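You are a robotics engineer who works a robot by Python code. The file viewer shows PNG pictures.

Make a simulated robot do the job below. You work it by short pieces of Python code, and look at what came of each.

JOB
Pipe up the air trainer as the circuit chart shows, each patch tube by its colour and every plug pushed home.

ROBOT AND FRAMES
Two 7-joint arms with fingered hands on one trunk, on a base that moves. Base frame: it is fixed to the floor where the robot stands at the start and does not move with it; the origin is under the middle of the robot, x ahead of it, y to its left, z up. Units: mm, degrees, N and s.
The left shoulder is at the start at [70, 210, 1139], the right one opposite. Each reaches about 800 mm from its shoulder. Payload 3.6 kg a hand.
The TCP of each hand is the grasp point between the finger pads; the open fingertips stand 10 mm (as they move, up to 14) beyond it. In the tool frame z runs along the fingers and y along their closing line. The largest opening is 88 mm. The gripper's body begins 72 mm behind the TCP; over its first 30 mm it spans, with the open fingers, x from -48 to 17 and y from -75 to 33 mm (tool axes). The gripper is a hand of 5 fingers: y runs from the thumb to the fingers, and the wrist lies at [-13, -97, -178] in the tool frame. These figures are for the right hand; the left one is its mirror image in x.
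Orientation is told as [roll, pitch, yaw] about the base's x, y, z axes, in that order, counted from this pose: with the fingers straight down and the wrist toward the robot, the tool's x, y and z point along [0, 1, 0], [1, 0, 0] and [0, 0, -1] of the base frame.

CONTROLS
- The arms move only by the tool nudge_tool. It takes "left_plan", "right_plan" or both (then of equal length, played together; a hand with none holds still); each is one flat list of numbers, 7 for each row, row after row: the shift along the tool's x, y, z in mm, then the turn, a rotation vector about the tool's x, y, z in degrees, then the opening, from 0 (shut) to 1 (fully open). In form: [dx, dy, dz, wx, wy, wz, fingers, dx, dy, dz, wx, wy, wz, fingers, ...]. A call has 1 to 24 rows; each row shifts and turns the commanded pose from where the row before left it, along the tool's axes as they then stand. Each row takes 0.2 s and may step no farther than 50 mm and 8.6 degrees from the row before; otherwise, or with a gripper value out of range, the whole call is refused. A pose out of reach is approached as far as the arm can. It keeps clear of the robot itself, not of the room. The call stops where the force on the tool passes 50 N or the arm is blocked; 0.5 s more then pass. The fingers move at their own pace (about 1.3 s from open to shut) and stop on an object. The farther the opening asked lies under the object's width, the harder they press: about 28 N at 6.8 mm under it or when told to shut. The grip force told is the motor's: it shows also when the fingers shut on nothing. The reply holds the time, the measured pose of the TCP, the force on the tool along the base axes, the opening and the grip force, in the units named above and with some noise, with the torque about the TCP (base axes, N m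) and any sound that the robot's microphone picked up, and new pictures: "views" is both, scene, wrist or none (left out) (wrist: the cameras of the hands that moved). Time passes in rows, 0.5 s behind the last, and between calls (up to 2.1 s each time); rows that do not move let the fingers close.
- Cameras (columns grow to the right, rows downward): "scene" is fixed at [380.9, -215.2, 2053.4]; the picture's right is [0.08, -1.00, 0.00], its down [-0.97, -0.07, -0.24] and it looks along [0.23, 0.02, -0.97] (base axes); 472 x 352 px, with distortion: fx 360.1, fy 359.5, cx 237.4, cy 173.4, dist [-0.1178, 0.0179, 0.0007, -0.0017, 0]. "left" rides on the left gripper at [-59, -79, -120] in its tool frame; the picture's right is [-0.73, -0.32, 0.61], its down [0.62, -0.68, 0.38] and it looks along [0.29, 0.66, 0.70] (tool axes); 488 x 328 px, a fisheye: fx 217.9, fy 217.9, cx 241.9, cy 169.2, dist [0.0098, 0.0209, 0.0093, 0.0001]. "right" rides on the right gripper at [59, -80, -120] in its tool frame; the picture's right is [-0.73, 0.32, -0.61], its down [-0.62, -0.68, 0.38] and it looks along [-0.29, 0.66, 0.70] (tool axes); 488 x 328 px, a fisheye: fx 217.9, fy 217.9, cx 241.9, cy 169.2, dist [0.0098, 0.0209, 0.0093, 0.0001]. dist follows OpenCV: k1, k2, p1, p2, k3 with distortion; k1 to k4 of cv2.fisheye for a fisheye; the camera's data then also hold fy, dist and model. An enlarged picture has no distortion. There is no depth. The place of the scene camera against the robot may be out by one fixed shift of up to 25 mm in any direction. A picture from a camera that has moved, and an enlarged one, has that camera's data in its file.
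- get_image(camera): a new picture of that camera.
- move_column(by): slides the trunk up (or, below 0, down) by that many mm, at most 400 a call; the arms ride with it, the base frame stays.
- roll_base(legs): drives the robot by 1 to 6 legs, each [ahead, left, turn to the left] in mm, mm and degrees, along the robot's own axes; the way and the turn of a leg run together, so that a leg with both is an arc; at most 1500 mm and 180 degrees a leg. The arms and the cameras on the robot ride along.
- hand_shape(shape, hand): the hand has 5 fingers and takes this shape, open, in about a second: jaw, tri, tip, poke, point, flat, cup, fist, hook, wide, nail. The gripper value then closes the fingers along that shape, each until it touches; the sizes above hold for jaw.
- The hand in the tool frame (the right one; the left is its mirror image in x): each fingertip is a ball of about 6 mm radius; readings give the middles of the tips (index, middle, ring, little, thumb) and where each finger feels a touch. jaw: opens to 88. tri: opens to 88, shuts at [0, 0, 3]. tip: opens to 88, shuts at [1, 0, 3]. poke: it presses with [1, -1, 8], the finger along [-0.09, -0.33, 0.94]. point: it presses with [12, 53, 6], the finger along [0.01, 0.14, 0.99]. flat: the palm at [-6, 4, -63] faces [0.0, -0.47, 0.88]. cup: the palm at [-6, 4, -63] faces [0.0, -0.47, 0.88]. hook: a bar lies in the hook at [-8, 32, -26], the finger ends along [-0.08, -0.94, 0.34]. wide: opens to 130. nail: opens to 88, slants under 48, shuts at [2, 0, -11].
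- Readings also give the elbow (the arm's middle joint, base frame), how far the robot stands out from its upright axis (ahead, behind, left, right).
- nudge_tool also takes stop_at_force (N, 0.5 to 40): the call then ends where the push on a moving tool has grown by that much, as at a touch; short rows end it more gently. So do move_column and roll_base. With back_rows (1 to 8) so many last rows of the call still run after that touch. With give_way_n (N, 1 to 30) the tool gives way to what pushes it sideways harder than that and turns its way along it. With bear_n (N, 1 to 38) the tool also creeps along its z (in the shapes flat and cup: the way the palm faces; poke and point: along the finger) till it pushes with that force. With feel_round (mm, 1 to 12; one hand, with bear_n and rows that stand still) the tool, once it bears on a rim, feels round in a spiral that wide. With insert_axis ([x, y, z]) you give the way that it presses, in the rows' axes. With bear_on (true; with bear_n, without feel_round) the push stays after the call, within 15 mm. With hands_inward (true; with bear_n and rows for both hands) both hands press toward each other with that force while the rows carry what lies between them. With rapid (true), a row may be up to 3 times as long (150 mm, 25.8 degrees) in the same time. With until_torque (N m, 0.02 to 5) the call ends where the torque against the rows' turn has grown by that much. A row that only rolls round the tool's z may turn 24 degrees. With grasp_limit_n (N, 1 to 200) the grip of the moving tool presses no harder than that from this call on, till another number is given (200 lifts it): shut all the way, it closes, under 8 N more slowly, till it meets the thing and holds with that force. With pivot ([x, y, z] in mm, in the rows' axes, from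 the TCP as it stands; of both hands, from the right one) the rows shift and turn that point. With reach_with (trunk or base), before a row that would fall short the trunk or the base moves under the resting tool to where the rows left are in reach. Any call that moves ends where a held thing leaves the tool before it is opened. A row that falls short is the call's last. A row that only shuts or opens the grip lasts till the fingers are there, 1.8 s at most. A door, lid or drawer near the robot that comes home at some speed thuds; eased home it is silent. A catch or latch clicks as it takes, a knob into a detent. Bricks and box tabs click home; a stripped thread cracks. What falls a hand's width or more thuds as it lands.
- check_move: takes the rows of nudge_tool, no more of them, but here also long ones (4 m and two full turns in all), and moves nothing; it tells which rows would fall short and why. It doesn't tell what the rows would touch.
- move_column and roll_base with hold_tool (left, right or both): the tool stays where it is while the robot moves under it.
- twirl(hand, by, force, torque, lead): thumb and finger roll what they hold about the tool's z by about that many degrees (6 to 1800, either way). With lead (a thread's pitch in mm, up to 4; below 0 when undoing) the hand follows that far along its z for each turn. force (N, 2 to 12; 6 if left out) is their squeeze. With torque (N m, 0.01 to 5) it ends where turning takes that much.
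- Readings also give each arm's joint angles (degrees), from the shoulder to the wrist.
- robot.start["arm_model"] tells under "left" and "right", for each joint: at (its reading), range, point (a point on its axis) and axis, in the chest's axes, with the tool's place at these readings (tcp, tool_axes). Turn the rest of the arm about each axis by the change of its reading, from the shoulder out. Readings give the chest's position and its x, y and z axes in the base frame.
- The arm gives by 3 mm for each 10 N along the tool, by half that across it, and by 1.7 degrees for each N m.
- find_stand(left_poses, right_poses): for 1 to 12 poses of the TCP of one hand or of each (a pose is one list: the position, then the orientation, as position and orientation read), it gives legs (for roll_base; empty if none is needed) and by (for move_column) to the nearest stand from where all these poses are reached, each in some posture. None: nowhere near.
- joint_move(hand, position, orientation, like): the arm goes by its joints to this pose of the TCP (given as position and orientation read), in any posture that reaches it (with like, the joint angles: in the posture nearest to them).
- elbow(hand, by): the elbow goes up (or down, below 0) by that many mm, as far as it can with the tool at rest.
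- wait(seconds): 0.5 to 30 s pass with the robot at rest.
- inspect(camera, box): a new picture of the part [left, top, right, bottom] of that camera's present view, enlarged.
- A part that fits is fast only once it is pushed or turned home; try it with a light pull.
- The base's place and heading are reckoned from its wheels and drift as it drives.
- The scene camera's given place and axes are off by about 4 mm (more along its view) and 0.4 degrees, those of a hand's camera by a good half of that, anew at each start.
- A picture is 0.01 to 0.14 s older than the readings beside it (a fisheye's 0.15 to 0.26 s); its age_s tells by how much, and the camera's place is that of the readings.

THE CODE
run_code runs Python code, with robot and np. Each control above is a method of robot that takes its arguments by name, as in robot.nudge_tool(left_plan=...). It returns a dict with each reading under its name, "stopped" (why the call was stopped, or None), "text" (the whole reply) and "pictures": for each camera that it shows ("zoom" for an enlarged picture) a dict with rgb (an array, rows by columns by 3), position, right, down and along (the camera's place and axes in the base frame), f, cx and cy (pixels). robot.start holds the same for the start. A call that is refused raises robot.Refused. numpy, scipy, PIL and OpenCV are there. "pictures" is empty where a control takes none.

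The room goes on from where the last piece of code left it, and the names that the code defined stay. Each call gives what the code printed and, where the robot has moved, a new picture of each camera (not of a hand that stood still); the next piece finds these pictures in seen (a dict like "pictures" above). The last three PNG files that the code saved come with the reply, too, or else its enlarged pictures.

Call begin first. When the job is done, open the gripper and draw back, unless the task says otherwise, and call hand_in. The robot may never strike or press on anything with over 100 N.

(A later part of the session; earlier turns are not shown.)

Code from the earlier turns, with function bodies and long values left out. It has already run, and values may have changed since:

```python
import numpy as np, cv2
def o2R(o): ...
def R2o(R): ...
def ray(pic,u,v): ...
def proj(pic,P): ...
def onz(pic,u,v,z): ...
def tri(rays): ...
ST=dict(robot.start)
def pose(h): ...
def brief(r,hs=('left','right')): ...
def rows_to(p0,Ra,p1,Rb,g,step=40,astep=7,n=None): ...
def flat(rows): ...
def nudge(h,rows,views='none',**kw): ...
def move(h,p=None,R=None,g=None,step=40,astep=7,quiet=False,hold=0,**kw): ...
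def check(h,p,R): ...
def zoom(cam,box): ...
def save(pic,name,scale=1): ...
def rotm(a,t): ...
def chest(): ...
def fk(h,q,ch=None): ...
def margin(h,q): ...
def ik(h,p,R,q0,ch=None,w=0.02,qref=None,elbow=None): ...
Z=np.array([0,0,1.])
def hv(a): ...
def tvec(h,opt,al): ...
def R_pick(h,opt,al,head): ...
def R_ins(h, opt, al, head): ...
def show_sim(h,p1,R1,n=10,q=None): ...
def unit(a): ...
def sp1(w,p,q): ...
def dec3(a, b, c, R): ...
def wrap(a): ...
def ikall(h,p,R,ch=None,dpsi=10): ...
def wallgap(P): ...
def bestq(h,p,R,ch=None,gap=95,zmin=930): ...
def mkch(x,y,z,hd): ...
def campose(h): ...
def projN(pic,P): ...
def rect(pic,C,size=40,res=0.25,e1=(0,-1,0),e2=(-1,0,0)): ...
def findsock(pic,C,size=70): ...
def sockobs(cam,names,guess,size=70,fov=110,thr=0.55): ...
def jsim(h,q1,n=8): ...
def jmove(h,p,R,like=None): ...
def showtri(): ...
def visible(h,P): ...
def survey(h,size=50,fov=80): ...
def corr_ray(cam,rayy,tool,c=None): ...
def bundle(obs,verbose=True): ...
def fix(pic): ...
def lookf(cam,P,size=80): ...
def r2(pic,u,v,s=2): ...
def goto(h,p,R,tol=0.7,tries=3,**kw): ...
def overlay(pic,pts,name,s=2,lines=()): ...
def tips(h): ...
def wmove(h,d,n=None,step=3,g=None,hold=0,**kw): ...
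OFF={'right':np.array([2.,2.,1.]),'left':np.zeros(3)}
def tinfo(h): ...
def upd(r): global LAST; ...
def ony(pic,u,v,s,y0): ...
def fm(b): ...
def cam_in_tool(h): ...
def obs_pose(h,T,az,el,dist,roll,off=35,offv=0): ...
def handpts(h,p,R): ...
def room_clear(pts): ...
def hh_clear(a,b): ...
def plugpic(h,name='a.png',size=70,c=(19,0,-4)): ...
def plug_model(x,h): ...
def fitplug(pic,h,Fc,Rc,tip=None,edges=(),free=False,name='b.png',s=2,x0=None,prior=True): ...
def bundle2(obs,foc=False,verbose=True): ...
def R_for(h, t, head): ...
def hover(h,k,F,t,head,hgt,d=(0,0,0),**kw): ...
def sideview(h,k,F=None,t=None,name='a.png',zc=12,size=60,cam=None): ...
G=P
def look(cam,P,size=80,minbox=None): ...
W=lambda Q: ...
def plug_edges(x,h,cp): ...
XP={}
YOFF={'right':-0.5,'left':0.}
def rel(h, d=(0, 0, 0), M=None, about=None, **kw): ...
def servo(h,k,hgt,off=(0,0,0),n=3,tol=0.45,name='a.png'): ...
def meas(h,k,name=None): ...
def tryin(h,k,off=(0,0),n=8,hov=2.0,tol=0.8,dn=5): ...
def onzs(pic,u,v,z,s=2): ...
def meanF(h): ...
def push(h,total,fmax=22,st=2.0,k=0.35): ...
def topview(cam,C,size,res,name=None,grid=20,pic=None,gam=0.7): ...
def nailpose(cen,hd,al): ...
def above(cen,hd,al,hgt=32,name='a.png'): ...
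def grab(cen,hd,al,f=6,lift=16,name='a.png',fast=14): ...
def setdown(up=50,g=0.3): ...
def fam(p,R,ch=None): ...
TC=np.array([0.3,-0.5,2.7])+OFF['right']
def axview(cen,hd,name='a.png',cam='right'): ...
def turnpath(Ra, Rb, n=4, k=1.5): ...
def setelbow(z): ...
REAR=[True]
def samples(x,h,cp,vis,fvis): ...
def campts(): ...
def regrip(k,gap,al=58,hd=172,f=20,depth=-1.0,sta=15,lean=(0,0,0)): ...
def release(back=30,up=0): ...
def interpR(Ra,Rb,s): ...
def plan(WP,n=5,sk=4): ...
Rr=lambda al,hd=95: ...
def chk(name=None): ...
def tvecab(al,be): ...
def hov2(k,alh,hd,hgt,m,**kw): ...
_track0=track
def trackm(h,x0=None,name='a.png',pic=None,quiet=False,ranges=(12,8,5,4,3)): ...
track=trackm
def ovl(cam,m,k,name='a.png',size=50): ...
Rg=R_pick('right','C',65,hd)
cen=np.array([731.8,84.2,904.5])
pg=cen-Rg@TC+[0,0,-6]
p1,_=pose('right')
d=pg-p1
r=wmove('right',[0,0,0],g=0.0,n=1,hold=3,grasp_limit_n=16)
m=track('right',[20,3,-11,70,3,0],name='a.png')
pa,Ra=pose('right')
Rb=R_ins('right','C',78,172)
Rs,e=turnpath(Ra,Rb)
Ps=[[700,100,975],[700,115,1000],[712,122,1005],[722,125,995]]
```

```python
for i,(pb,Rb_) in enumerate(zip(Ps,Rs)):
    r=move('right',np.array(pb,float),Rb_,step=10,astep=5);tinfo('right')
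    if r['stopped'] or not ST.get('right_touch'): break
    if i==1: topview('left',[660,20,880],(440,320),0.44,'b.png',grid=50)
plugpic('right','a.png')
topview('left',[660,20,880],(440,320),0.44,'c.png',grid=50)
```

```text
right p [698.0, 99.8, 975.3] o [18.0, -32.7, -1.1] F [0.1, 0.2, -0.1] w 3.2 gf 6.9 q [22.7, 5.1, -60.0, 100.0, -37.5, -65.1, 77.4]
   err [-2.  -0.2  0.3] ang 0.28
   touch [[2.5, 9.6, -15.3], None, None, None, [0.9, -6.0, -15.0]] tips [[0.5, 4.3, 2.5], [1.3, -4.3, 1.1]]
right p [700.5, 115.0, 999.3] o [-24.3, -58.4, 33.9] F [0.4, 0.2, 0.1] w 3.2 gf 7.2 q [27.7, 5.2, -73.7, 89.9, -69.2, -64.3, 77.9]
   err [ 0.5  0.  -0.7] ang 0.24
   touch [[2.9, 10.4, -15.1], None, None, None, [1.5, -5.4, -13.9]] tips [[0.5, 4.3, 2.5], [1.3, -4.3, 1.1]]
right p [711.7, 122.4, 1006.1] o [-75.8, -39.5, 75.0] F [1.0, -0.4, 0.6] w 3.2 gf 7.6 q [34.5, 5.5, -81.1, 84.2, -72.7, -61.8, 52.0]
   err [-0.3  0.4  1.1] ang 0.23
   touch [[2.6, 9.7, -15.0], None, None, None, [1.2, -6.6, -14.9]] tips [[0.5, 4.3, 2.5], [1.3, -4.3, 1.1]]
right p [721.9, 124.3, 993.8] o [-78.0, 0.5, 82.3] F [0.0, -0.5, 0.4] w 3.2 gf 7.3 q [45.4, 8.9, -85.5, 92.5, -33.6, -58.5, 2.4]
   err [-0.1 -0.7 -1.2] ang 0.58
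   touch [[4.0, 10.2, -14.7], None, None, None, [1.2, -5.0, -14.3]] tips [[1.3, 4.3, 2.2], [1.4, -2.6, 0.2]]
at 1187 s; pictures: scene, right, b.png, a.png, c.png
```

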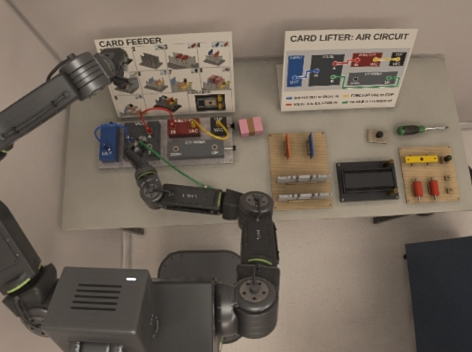

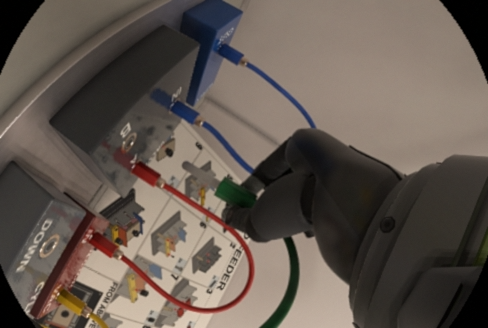

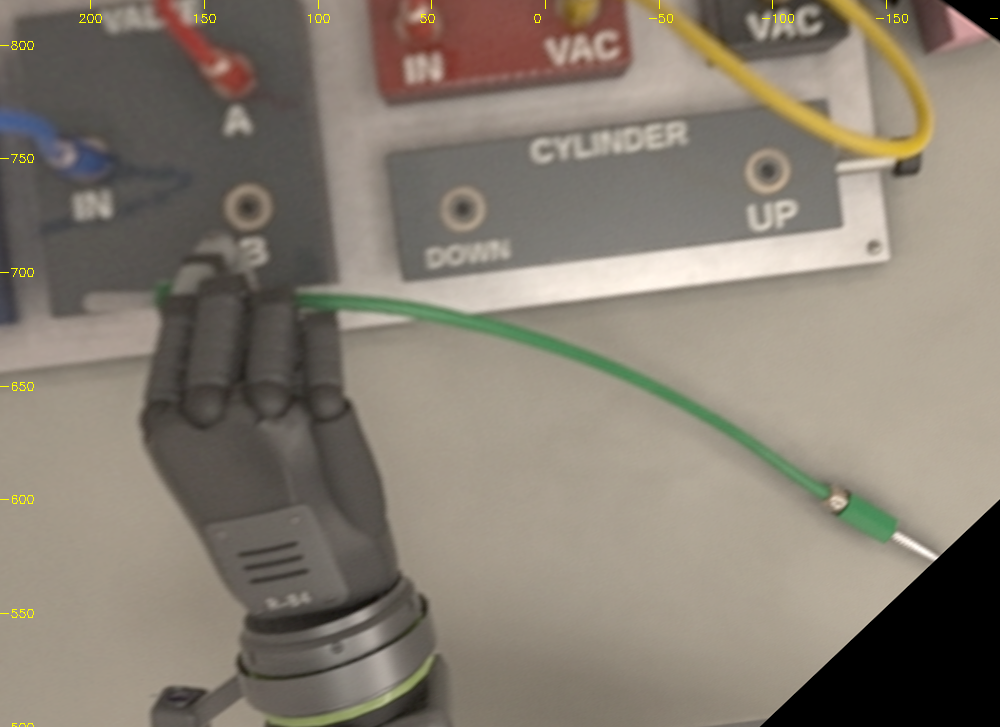

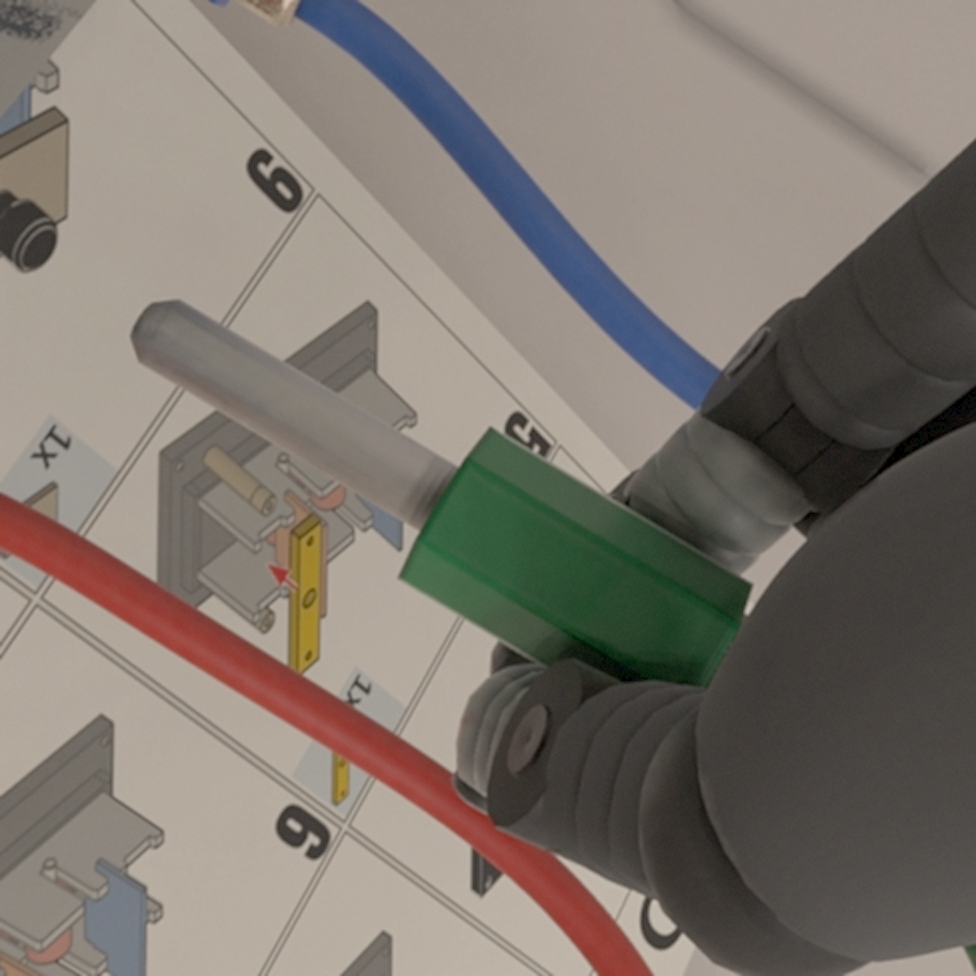

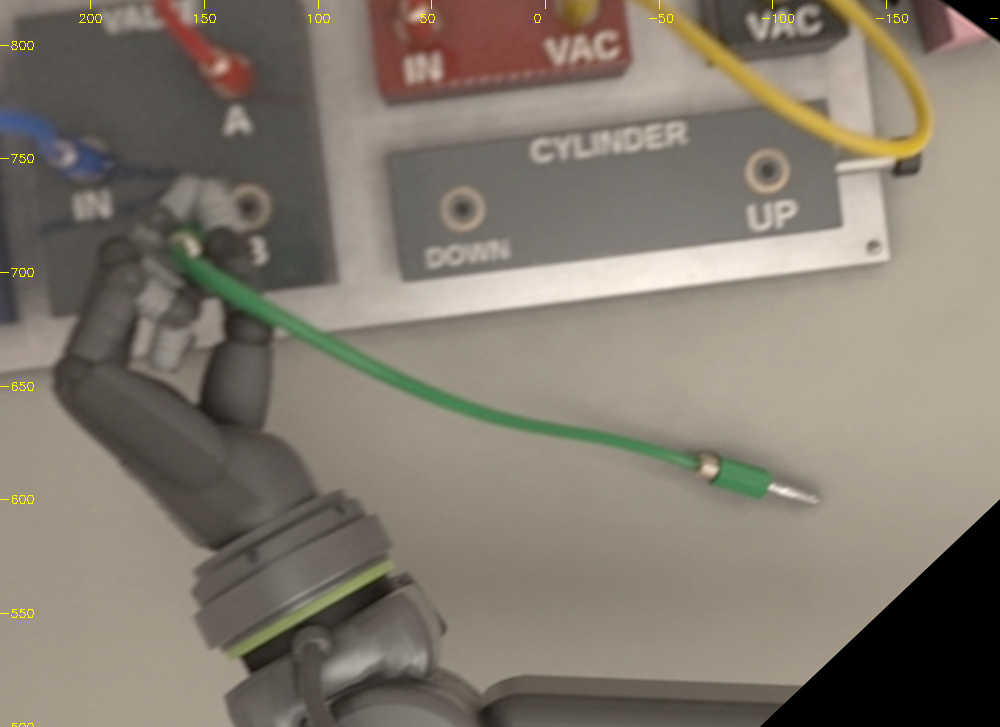

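```python
pic=plugpic('right',None)
res=[]
for x0 in ([20,4,-12,70,3,0],[20,4,-12,70,3,20],[20,4,-12,70,3,-20],[19,4,-11,66,5,10],[21,5,-13,74,6,-10],[19,3,-9,68,2,-10]):
    m=_track0('right',x0,name=None,pic=pic,quiet=False,ranges=(12,8,5,4,3));res.append((m['score'],XP['right'].copy()))
res.sort(key=lambda a:-a[0]);m=_track0('right',res[0][1],name='a.png',pic=pic,ranges=(4,3))
z=ovl('left',m,'B','c.png',35)
```

```text
   plug x [21.26  5.11 -6.02 71.99  3.62 22.86] score 0.82 tip [49.74  7.    3.24] ym 4.6
   plug x [21.26  5.14 -6.04 71.88  3.59 28.74] score 0.83 tip [49.72  7.01  3.27] ym 4.6
   plug x [ 21.25   5.15  -6.03  71.89   3.62 -31.33] score 0.86 tip [49.71  7.05  3.28] ym 4.6
   plug x [21.26  5.13 -6.   72.03  3.65 22.86] score 0.86 tip [49.74  7.04  3.23] ym 4.6
   plug x [21.52  5.6  -9.74 66.95  4.67  5.43] score 0.46 tip [49.03  8.05  1.97] ym 4.6
   plug x [ 20.38   3.63  -8.46  82.56  -3.85 -31.18] score 0.69 tip [50.06  1.61 -4.59] ym 4.6
   plug x [ 21.25   5.17  -6.01  71.86   3.68 -31.33] score 0.86 tip [49.7   7.09  3.31] ym 4.6
[ 693.99   23.04 1424.3 ]
at 1187 s; pictures: a.png, c.png
```

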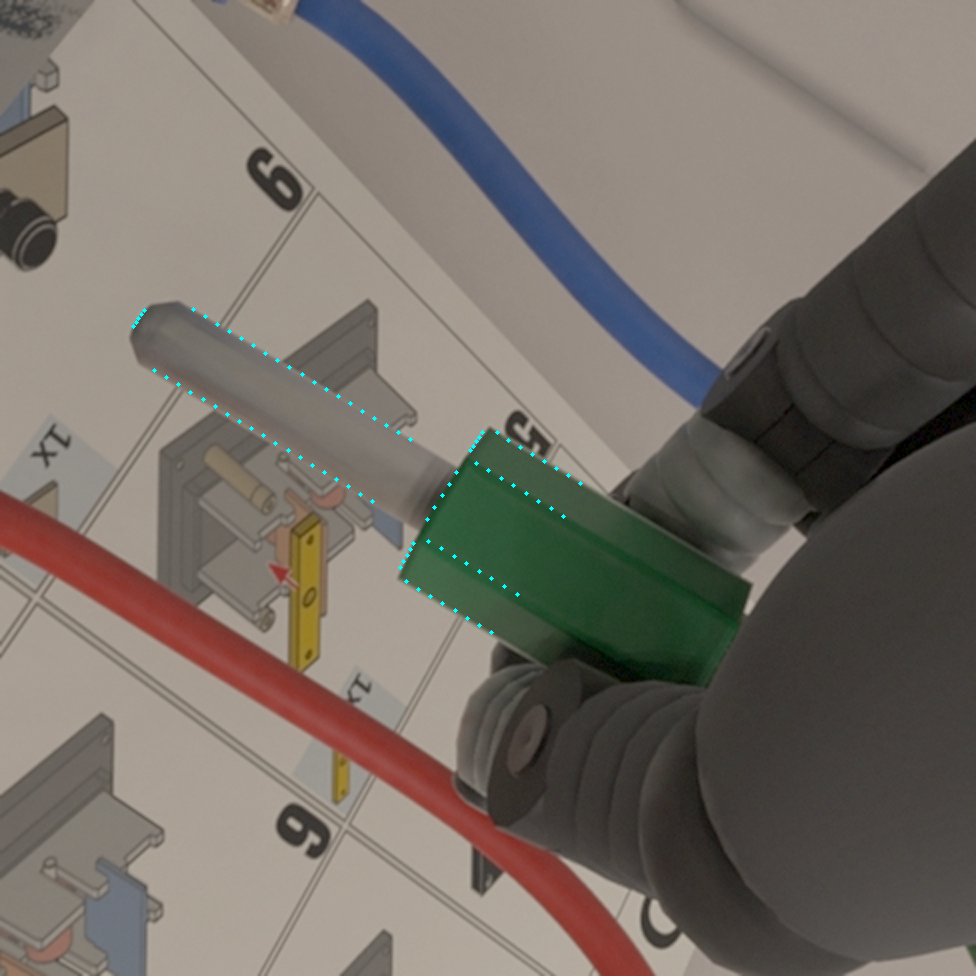

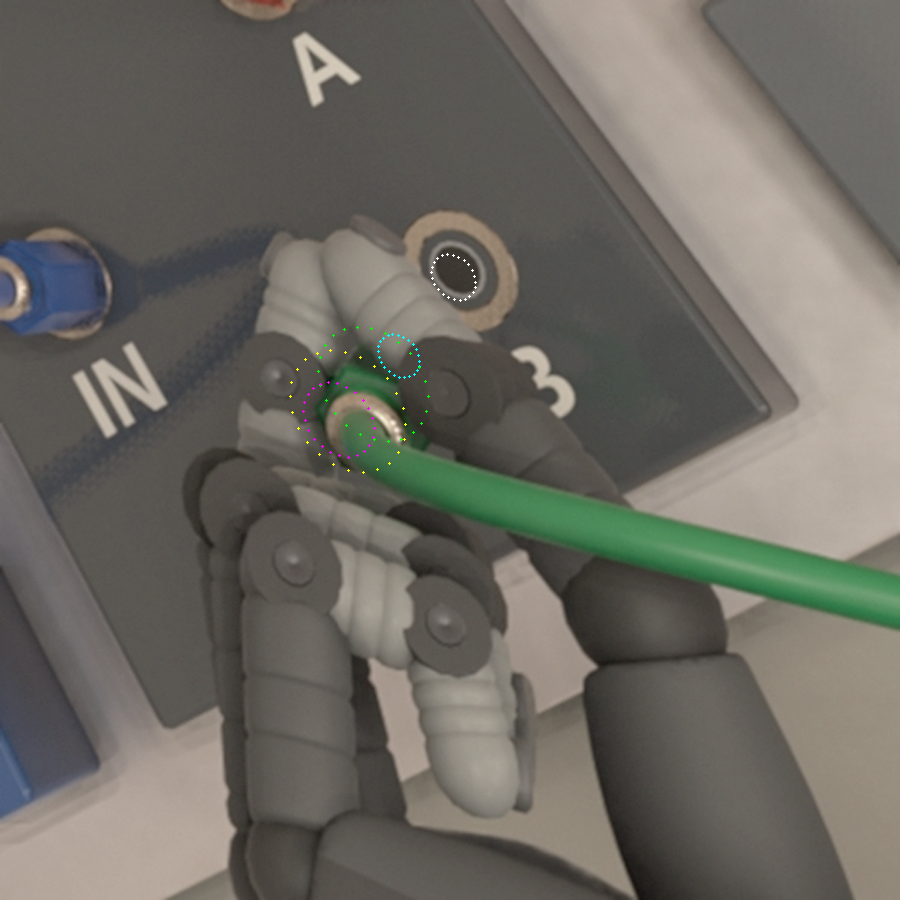

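```python
YOFF['right']=0.2
m=_track0('right',XP['right']+[0.8,-1.8,-2.4,0,0,0],name=None,pic=pic,ranges=(8,5,4,3))
z=ovl('left',m,'B','c.png',35)
hover('right','B',m['F'],m['t'],172,14,step=8,astep=3,tries=2)
m=meas('right','B','a.png')
sideview('right','B',m['F'],m['t'],'b.png',zc=18,size=70)
z=ovl('left',m,'B','c.png',35)
```

```text
plug x [ 21.63   3.92  -7.74  70.12   4.75 -31.54] score 0.79 tip [49.75  6.4   2.42] ym 2.8
[ 693.99   23.04 1424.3 ]
right p [740.3, 123.5, 961.9] o [-70.0, 4.6, 83.5] F [-0.1, -0.7, 0.2] w 3.2 gf 7.4 q [47.5, 8.3, -84.4, 87.4, -21.3, -53.8, -1.4]
   err [ 0.02 -0.25  0.17] elbow [511.9, -234.3, 1079.7] gap 700
   tip-socket [-0.05 -0.06 14.2 ] axis [-0.  0. -1.]
  tip-socket [ 1.88  1.34 13.75] tilt 0.7 [ 0.   -0.01] x [ 21.4   4.2  -6.9  69.7   4.  -37.5] sc 0.94 F [-0.1, -0.7, 0.2]
view dir [0.89 0.46 0.  ] right [ 0.46 -0.89  0.  ] px/mm 12.857142857142858 cam [596.29  60.44 953.62]
[ 693.99   23.14 1424.3 ]
at 1189 s; pictures: scene, right, a.png, b.png, c.png
```

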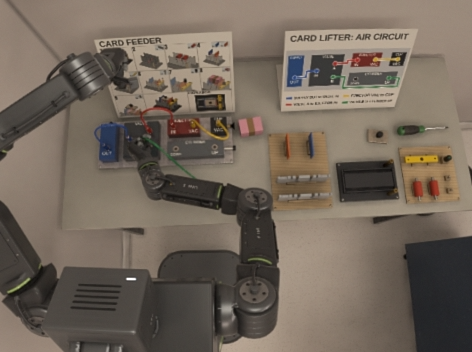

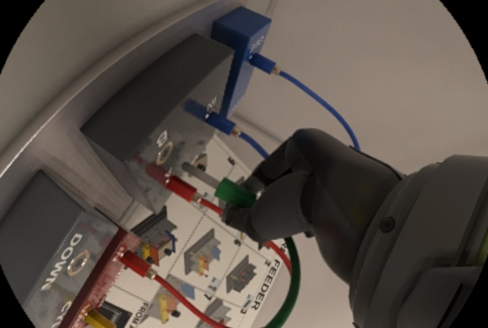

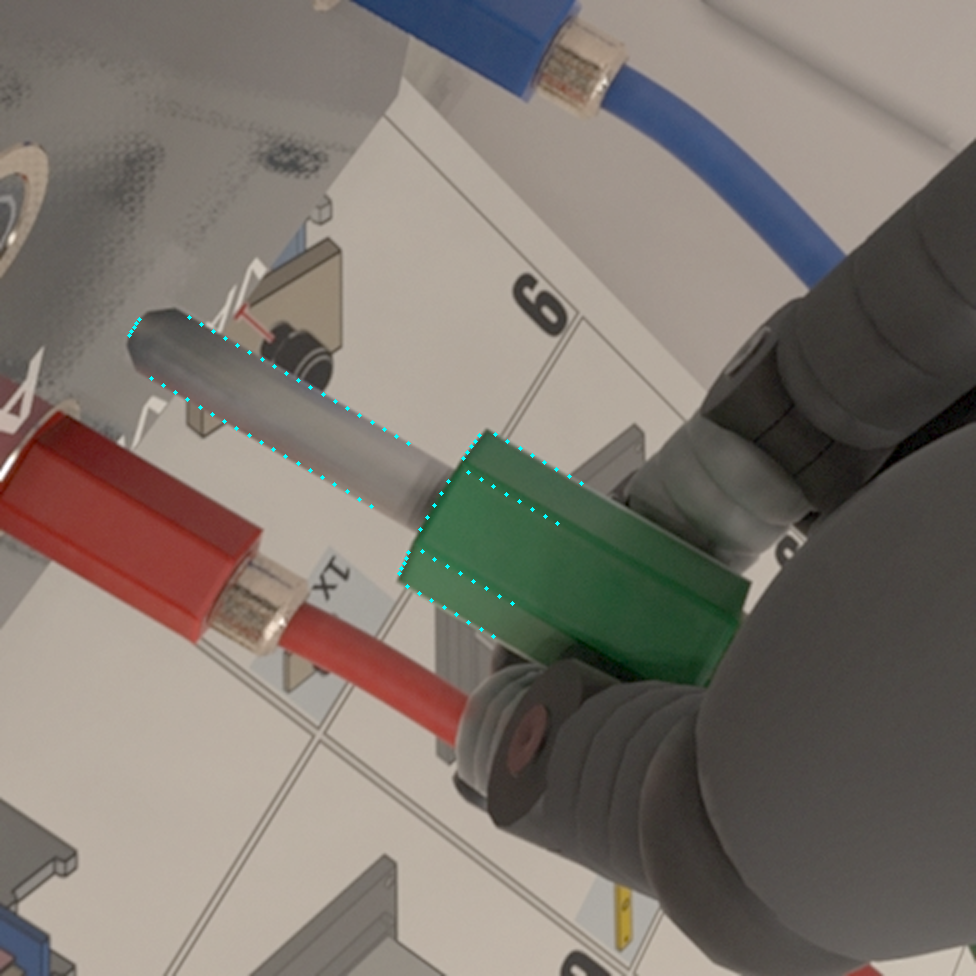

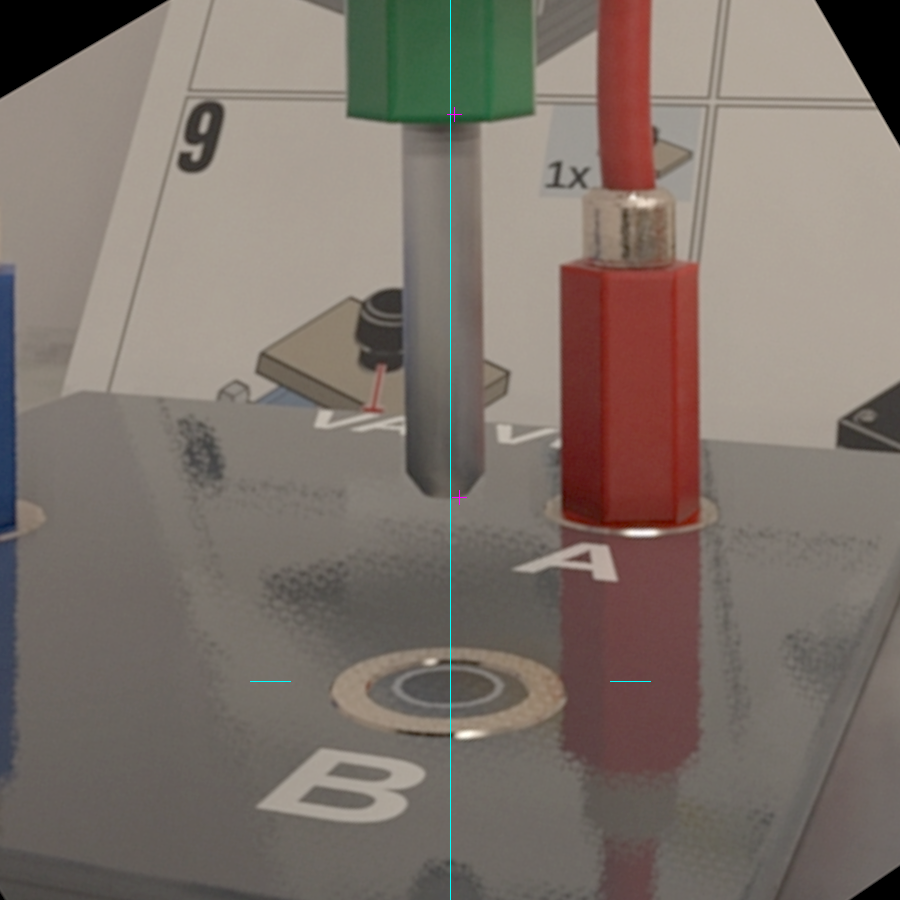

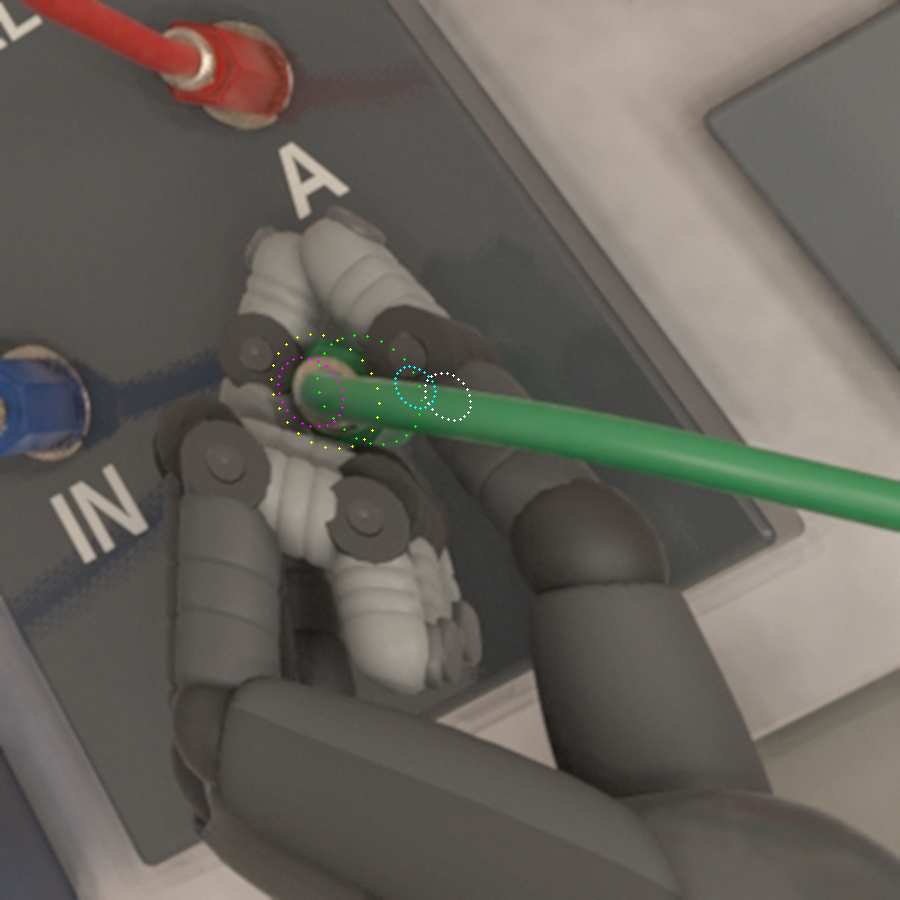

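```python
wmove('right',[-0.6,-0.3,-10.5],step=3,hold=2)
m=meas('right','B',None)
sideview('right','B',None,None,'b.png',zc=6,size=40)
```

```text
right p [740.3, 123.8, 950.9] o [-69.9, 4.6, 83.5] F [-0.5, -0.5, -0.2] w 3.2 gf 7.3 q [46.5, 8.0, -84.6, 85.6, -22.9, -52.6, -0.3]
  tip-socket [-3.53 -2.37  3.57] tilt 7.8 [-0.12 -0.07] x [ 22.7   2.7  -9.   76.3  -0.2 -37.5] sc 0.89 F [-0.5, -0.5, -0.2]
view dir [0.88 0.47 0.  ] right [ 0.47 -0.88  0.  ] px/mm 22.5 cam [597.19  59.74 943.42]
at 1190 s; pictures: scene, right, b.png
```

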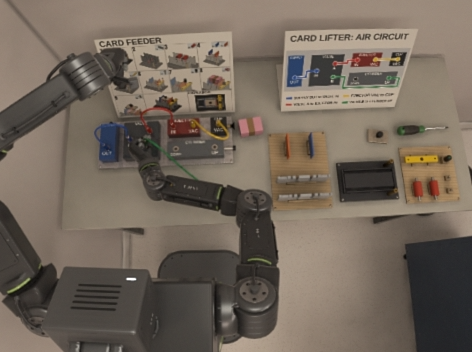

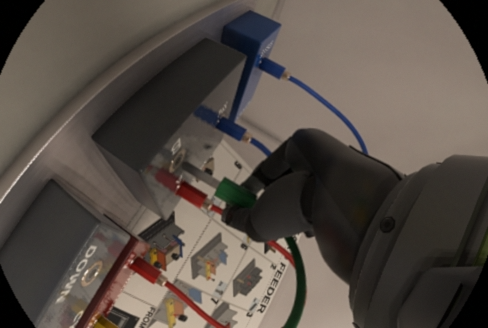

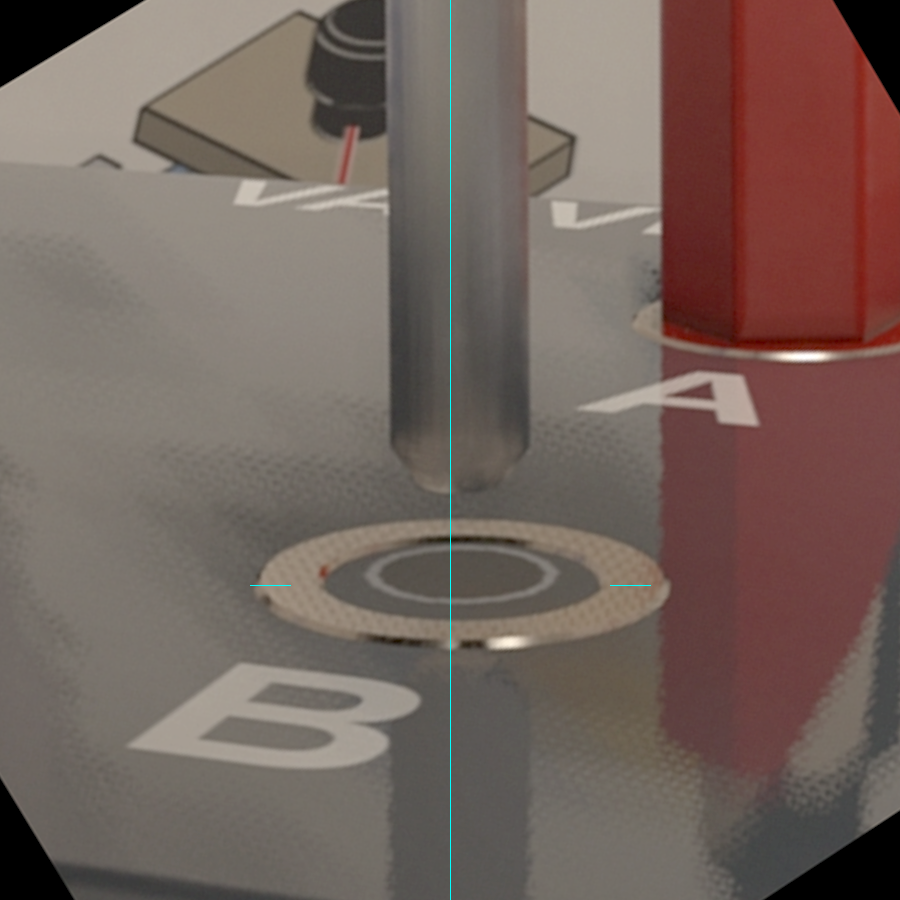

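```python
XP['right']=np.array([21.4,4.2,-6.9,69.7,4,-37.5])
r=wmove('right',[0,0,-10],step=1,stop_at_force=2.5)
print(meanF('right'));tinfo('right')
sideview('right','B',None,None,'b.png',zc=15,size=60)
```

```text
right p [738.8, 126.0, 943.6] o [-69.9, 4.6, 83.5] F [-0.9, -0.3, -0.9] w 4.1 gf 7.3 q [45.7, 7.5, -84.7, 84.3, -24.3, -51.8, 0.6]
[ 0.53 -0.11 -0.22]
   touch [[3.7, 10.4, -14.8], None, None, None, [1.4, -6.0, -15.3]] tips [[1.3, 4.3, 2.2], [0.5, -2.4, 1.5]]
view dir [0.89 0.46 0.  ] right [ 0.46 -0.89  0.  ] px/mm 15.0 cam [595.09  60.64 934.22]
at 1193 s; pictures: scene, right, b.png
```

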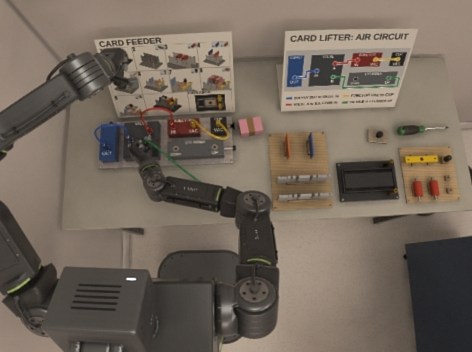

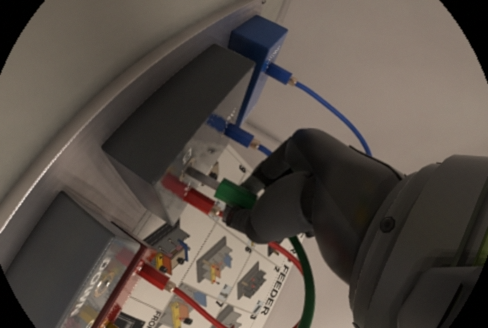

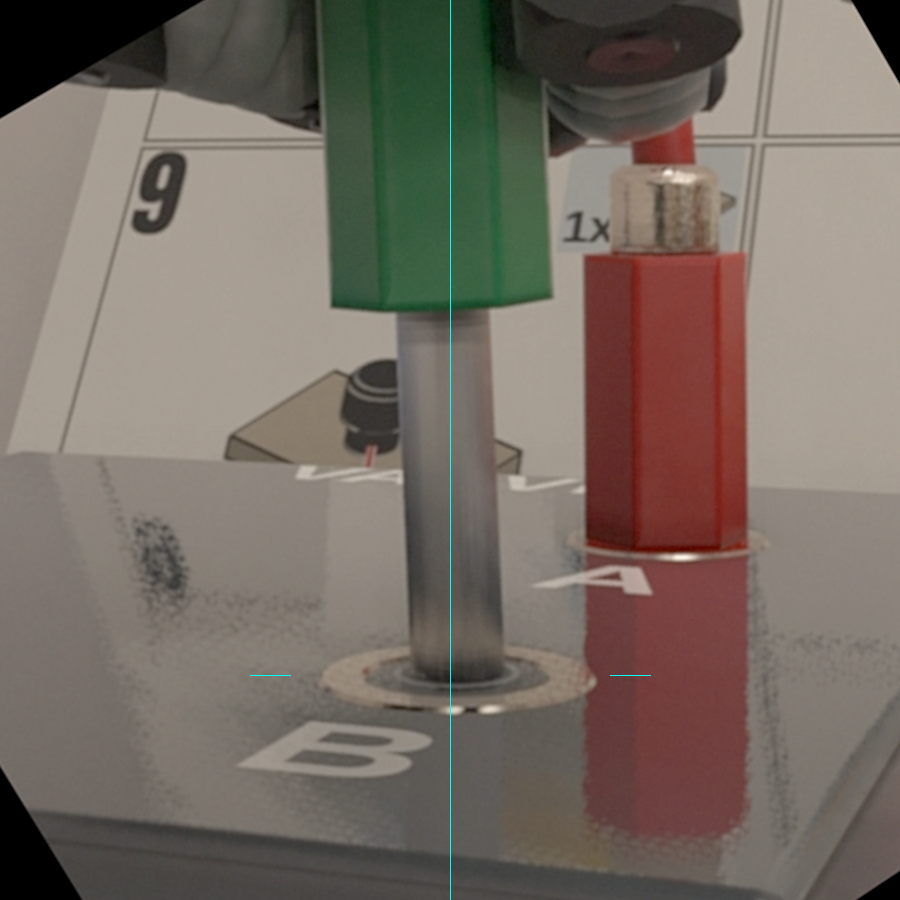

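```python
r=wmove('right',[0.3,-0.8,-12],step=1,stop_at_force=5)
print(meanF('right'));tinfo('right')
sideview('right','B',None,None,'b.png',zc=20,size=70)
```

```text
right p [738.6, 123.6, 931.6] o [-69.9, 4.6, 83.5] F [1.4, -0.3, 0.8] w 2.3 gf 15.6 q [44.7, 7.1, -84.8, 82.3, -26.0, -50.4, 1.9]
STOPPED stopped in row 13 (right hand): the force on the tool changed by as much as was asked; the commanded pose now lies on the row's line, as far along as the tool got
[0.79 0.02 0.84]
   touch [[3.4, 8.7, -15.6], [-9.3, 2.7, -25.9], None, None, [0.2, -5.5, -16.2]] tips [[1.1, 3.7, 3.6], [-0.5, -3.2, 1.0]]
view dir [0.89 0.46 0.  ] right [ 0.46 -0.89  0.  ] px/mm 12.857142857142858 cam [594.79  59.04 922.92]
at 1197 s; pictures: scene, right, b.png
```

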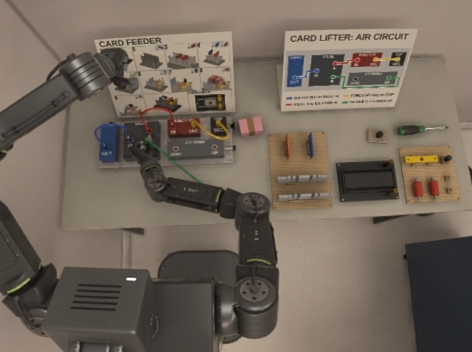

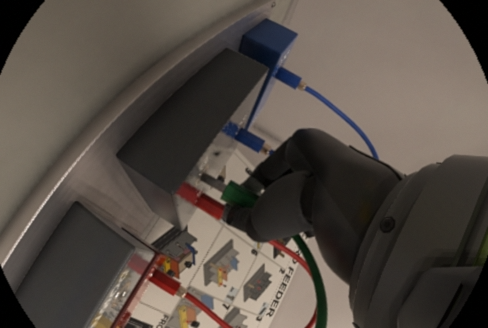

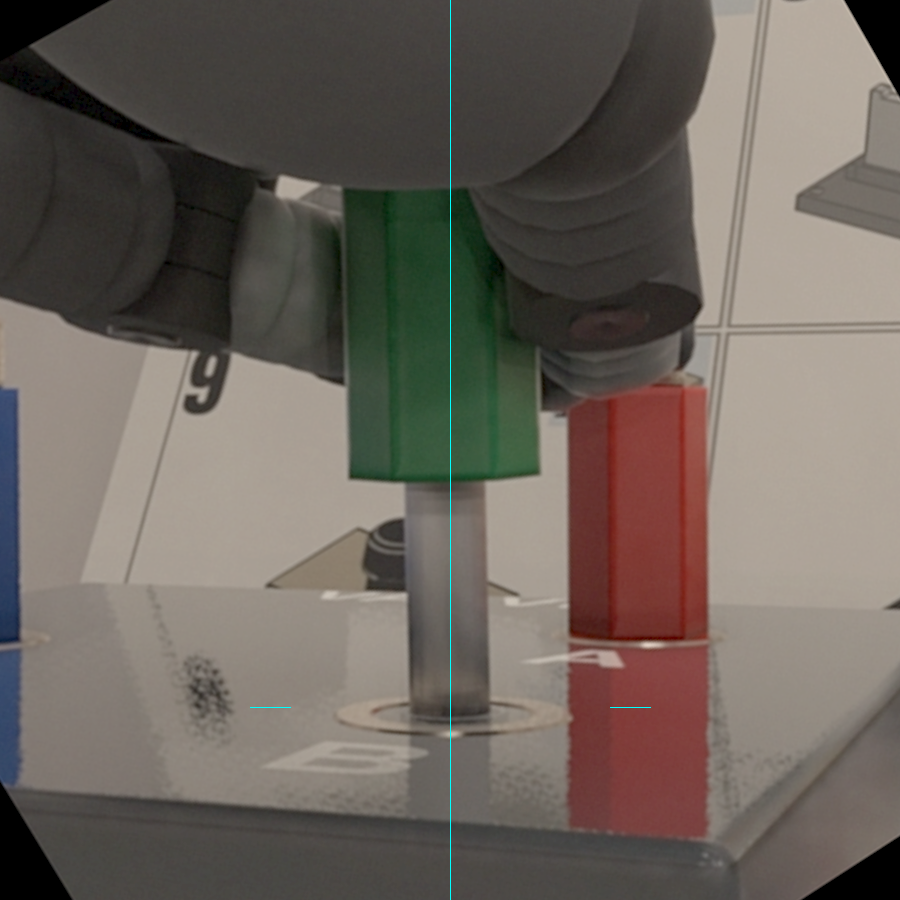

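```python
release(10,0);tinfo('right')
p,R=pose('right');hb=-R[:,2].copy();hb[2]=0;hb=unit(hb)
wmove('right',hb*22+[0,0,14],step=5);tinfo('right')
sideview('right','B',None,None,'a.png',zc=25,size=90)
topview('left',[660,20,880],(440,320),0.44,'c.png',grid=50)
```

```text
right p [730.0, 124.1, 931.3] o [-70.0, 4.6, 83.6] F [0.0, -0.1, 0.2] w 30.5 gf 0.2 q [43.8, 7.2, -85.0, 83.7, -26.7, -51.7, 1.6]
   touch None tips [[0.4, 19.7, 3.5], [0.0, -20.3, 2.0]]
right p [707.2, 126.7, 946.3] o [-69.9, 4.6, 83.6] F [-0.1, 0.5, 0.9] w 30.6 gf 0.0 q [43.0, 7.8, -85.2, 89.6, -26.0, -56.6, -0.8]
   touch None tips [[0.4, 19.7, 3.5], [0.0, -20.3, 2.0]]
view dir [0.93 0.37 0.  ] right [ 0.37 -0.93  0.  ] px/mm 10.0 cam [563.89  63.14 937.42]
at 1202 s; pictures: scene, right, a.png, c.png
```

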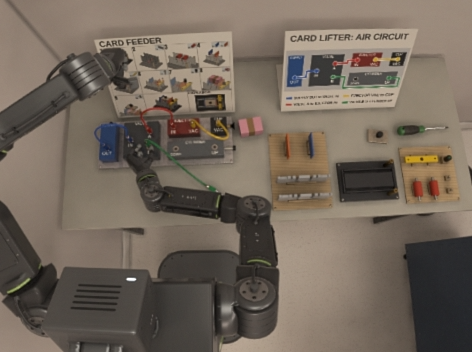

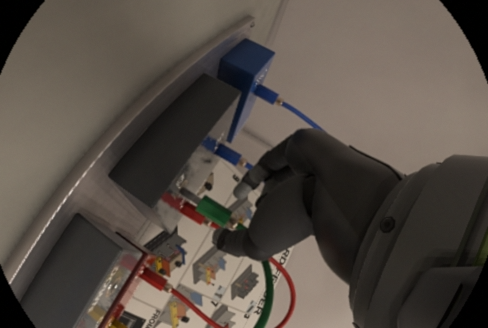

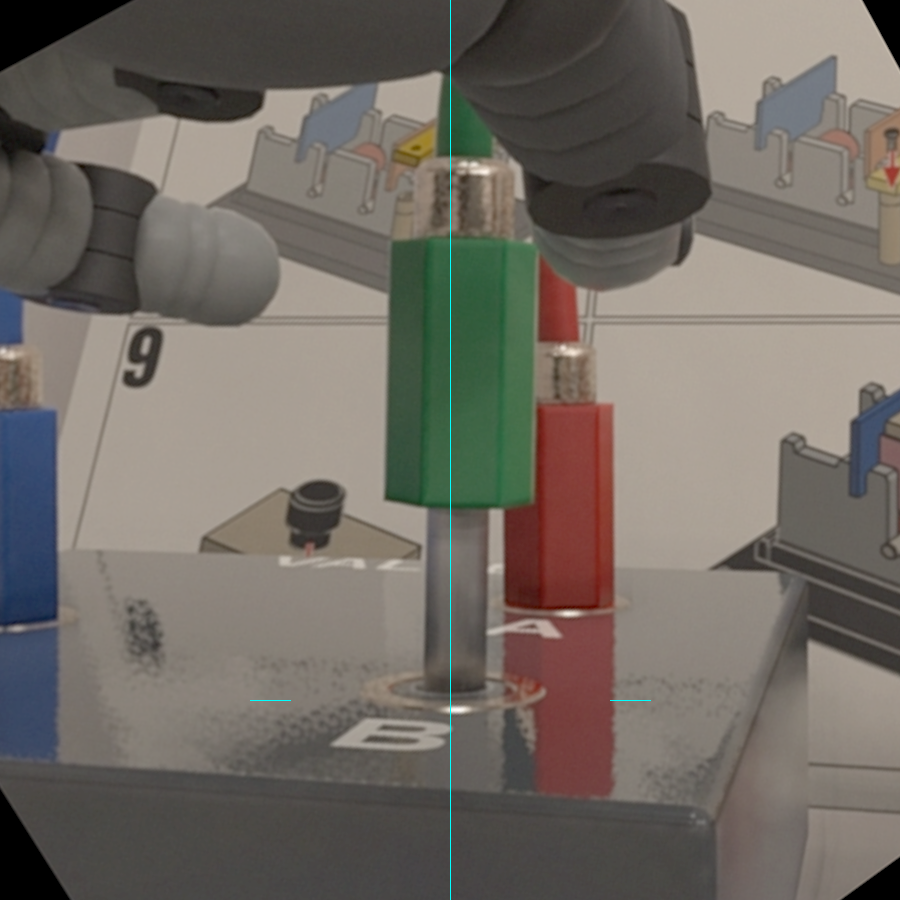

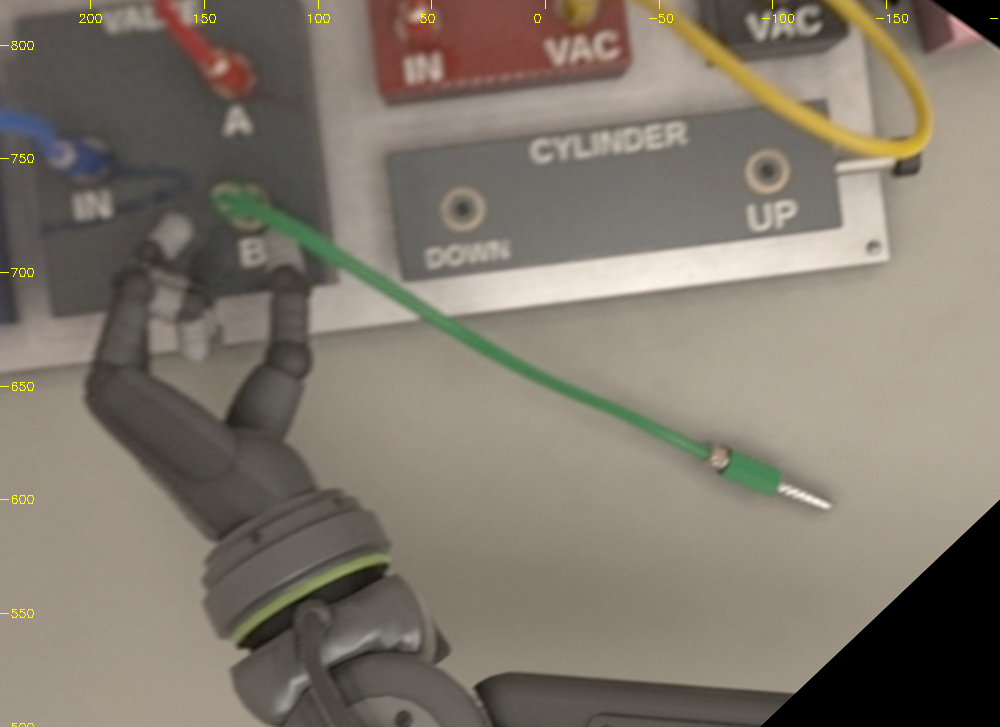

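```python
Rg=R_ins('right','C',58,178)
pg=G['B']+Z*(18.6+31)-Rg@(np.array([0.3,-0.5,3.0])+OFF['right'])
goto('right',pg-22*Rg[:,2],Rg,tries=1,step=6,astep=4)
regrip('B',18.6,al=58,hd=178,sta=31,depth=3.0,f=14,lean=(-0.5,-0.6,0))
sideview('right','B',None,None,'a.png',zc=28,size=90)
print(ST['right_grip_width'],ST['right_finger_force'])
```

```text
right p [704.9, 128.8, 962.2] o [-58.5, -0.2, 87.9] F [-0.6, -0.3, -0.5] w 30.6 gf 0.0 q [46.4, 11.6, -81.5, 95.8, -8.8, -52.4, -3.6]
   err [ 1.09  0.04 -2.57] elbow [509.9, -251.7, 1077.0] gap 717
right p [712.8, 128.1, 960.1] o [-57.8, -0.1, 87.9] F [0.3, -0.2, 0.5] w 30.6 gf 0.0 q [46.9, 11.4, -81.2, 94.1, -7.7, -50.9, -3.8]
   err [-0.68  0.3   1.69] elbow [510.8, -251.0, 1078.5] gap 716
right p [721.2, 127.4, 953.3] o [-57.8, -0.1, 87.9] F [0.7, -0.7, 1.1] w 30.6 gf 0.0 q [46.9, 11.2, -81.0, 91.5, -7.8, -48.5, -3.6]
   err [-0.76 -0.1   0.19] elbow [511.5, -249.5, 1078.9] gap 715
   touch None tips [[0.4, 19.7, 3.5], [0.0, -20.3, 2.0]]
right p [721.0, 127.3, 953.3] o [-57.8, -0.1, 87.9] F [-0.5, -0.3, 1.2] w 4.2 gf 13.7 q [46.9, 11.2, -81.0, 91.5, -7.8, -48.5, -3.6]
   touch [[2.1, 2.6, 3.9], None, None, None, [-0.4, -5.9, 3.9]] tips [[0.4, 6.3, 3.7], [-0.6, -8.6, 1.6]]
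view dir [0.89 0.46 0.  ] right [ 0.46 -0.89  0.  ] px/mm 10.0 cam [583.67  54.75 967.9 ]
4.2 13.7
at 1207 s; pictures: scene, right, a.png
```

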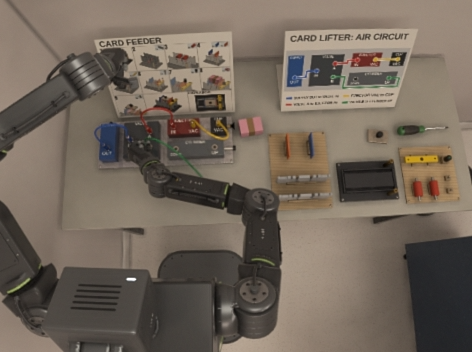

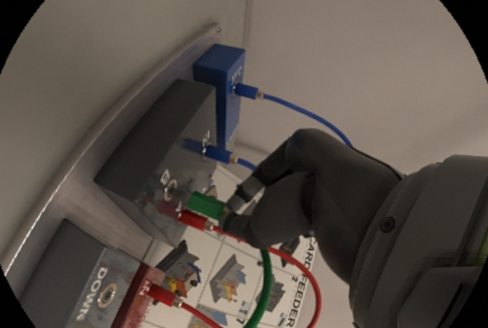

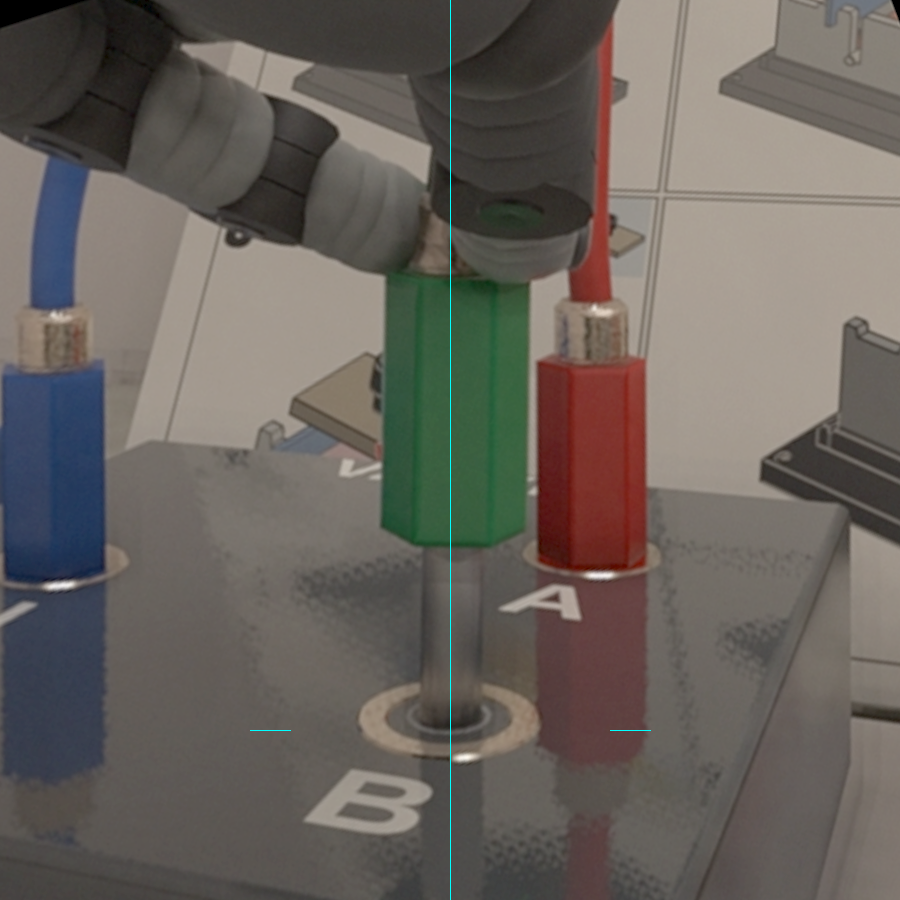

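```python
wmove('right',[0,0,0.8],g=0.22,n=1,hold=2)
p,R=pose('right')
wmove('right',[2.6,0,0],n=2,hold=1)
r=wmove('right',[0,0,0],g=0.0,n=1,hold=3,grasp_limit_n=14);tinfo('right')
sideview('right','B',None,None,'a.png',zc=28,size=90)
```

```text
right p [721.3, 127.4, 953.8] o [-57.8, -0.1, 87.9] F [0.2, -0.3, -0.5] w 22.4 gf 0.0 q [46.9, 11.2, -81.0, 91.5, -7.7, -48.5, -3.7]
right p [725.9, 127.1, 953.2] o [-57.8, -0.1, 87.9] F [-0.5, -0.1, 0.1] w 22.4 gf 0.0 q [47.2, 11.1, -80.9, 91.0, -7.4, -48.1, -3.8]
right p [725.6, 127.5, 953.0] o [-57.8, 0.2, 88.3] F [0.4, 0.5, 1.7] w 6.3 gf 6.4 q [47.5, 11.2, -81.1, 90.9, -6.9, -47.9, -4.2]
   touch [[1.5, 4.7, 2.0], None, None, None, [1.1, -5.1, 1.3]] tips [[0.3, 6.7, 2.6], [0.4, -9.8, 2.1]]
view dir [0.88 0.47 0.  ] right [ 0.47 -0.88  0.  ] px/mm 10.0 cam [587.36  53.32 968.89]
at 1212 s; pictures: scene, right, a.png
```

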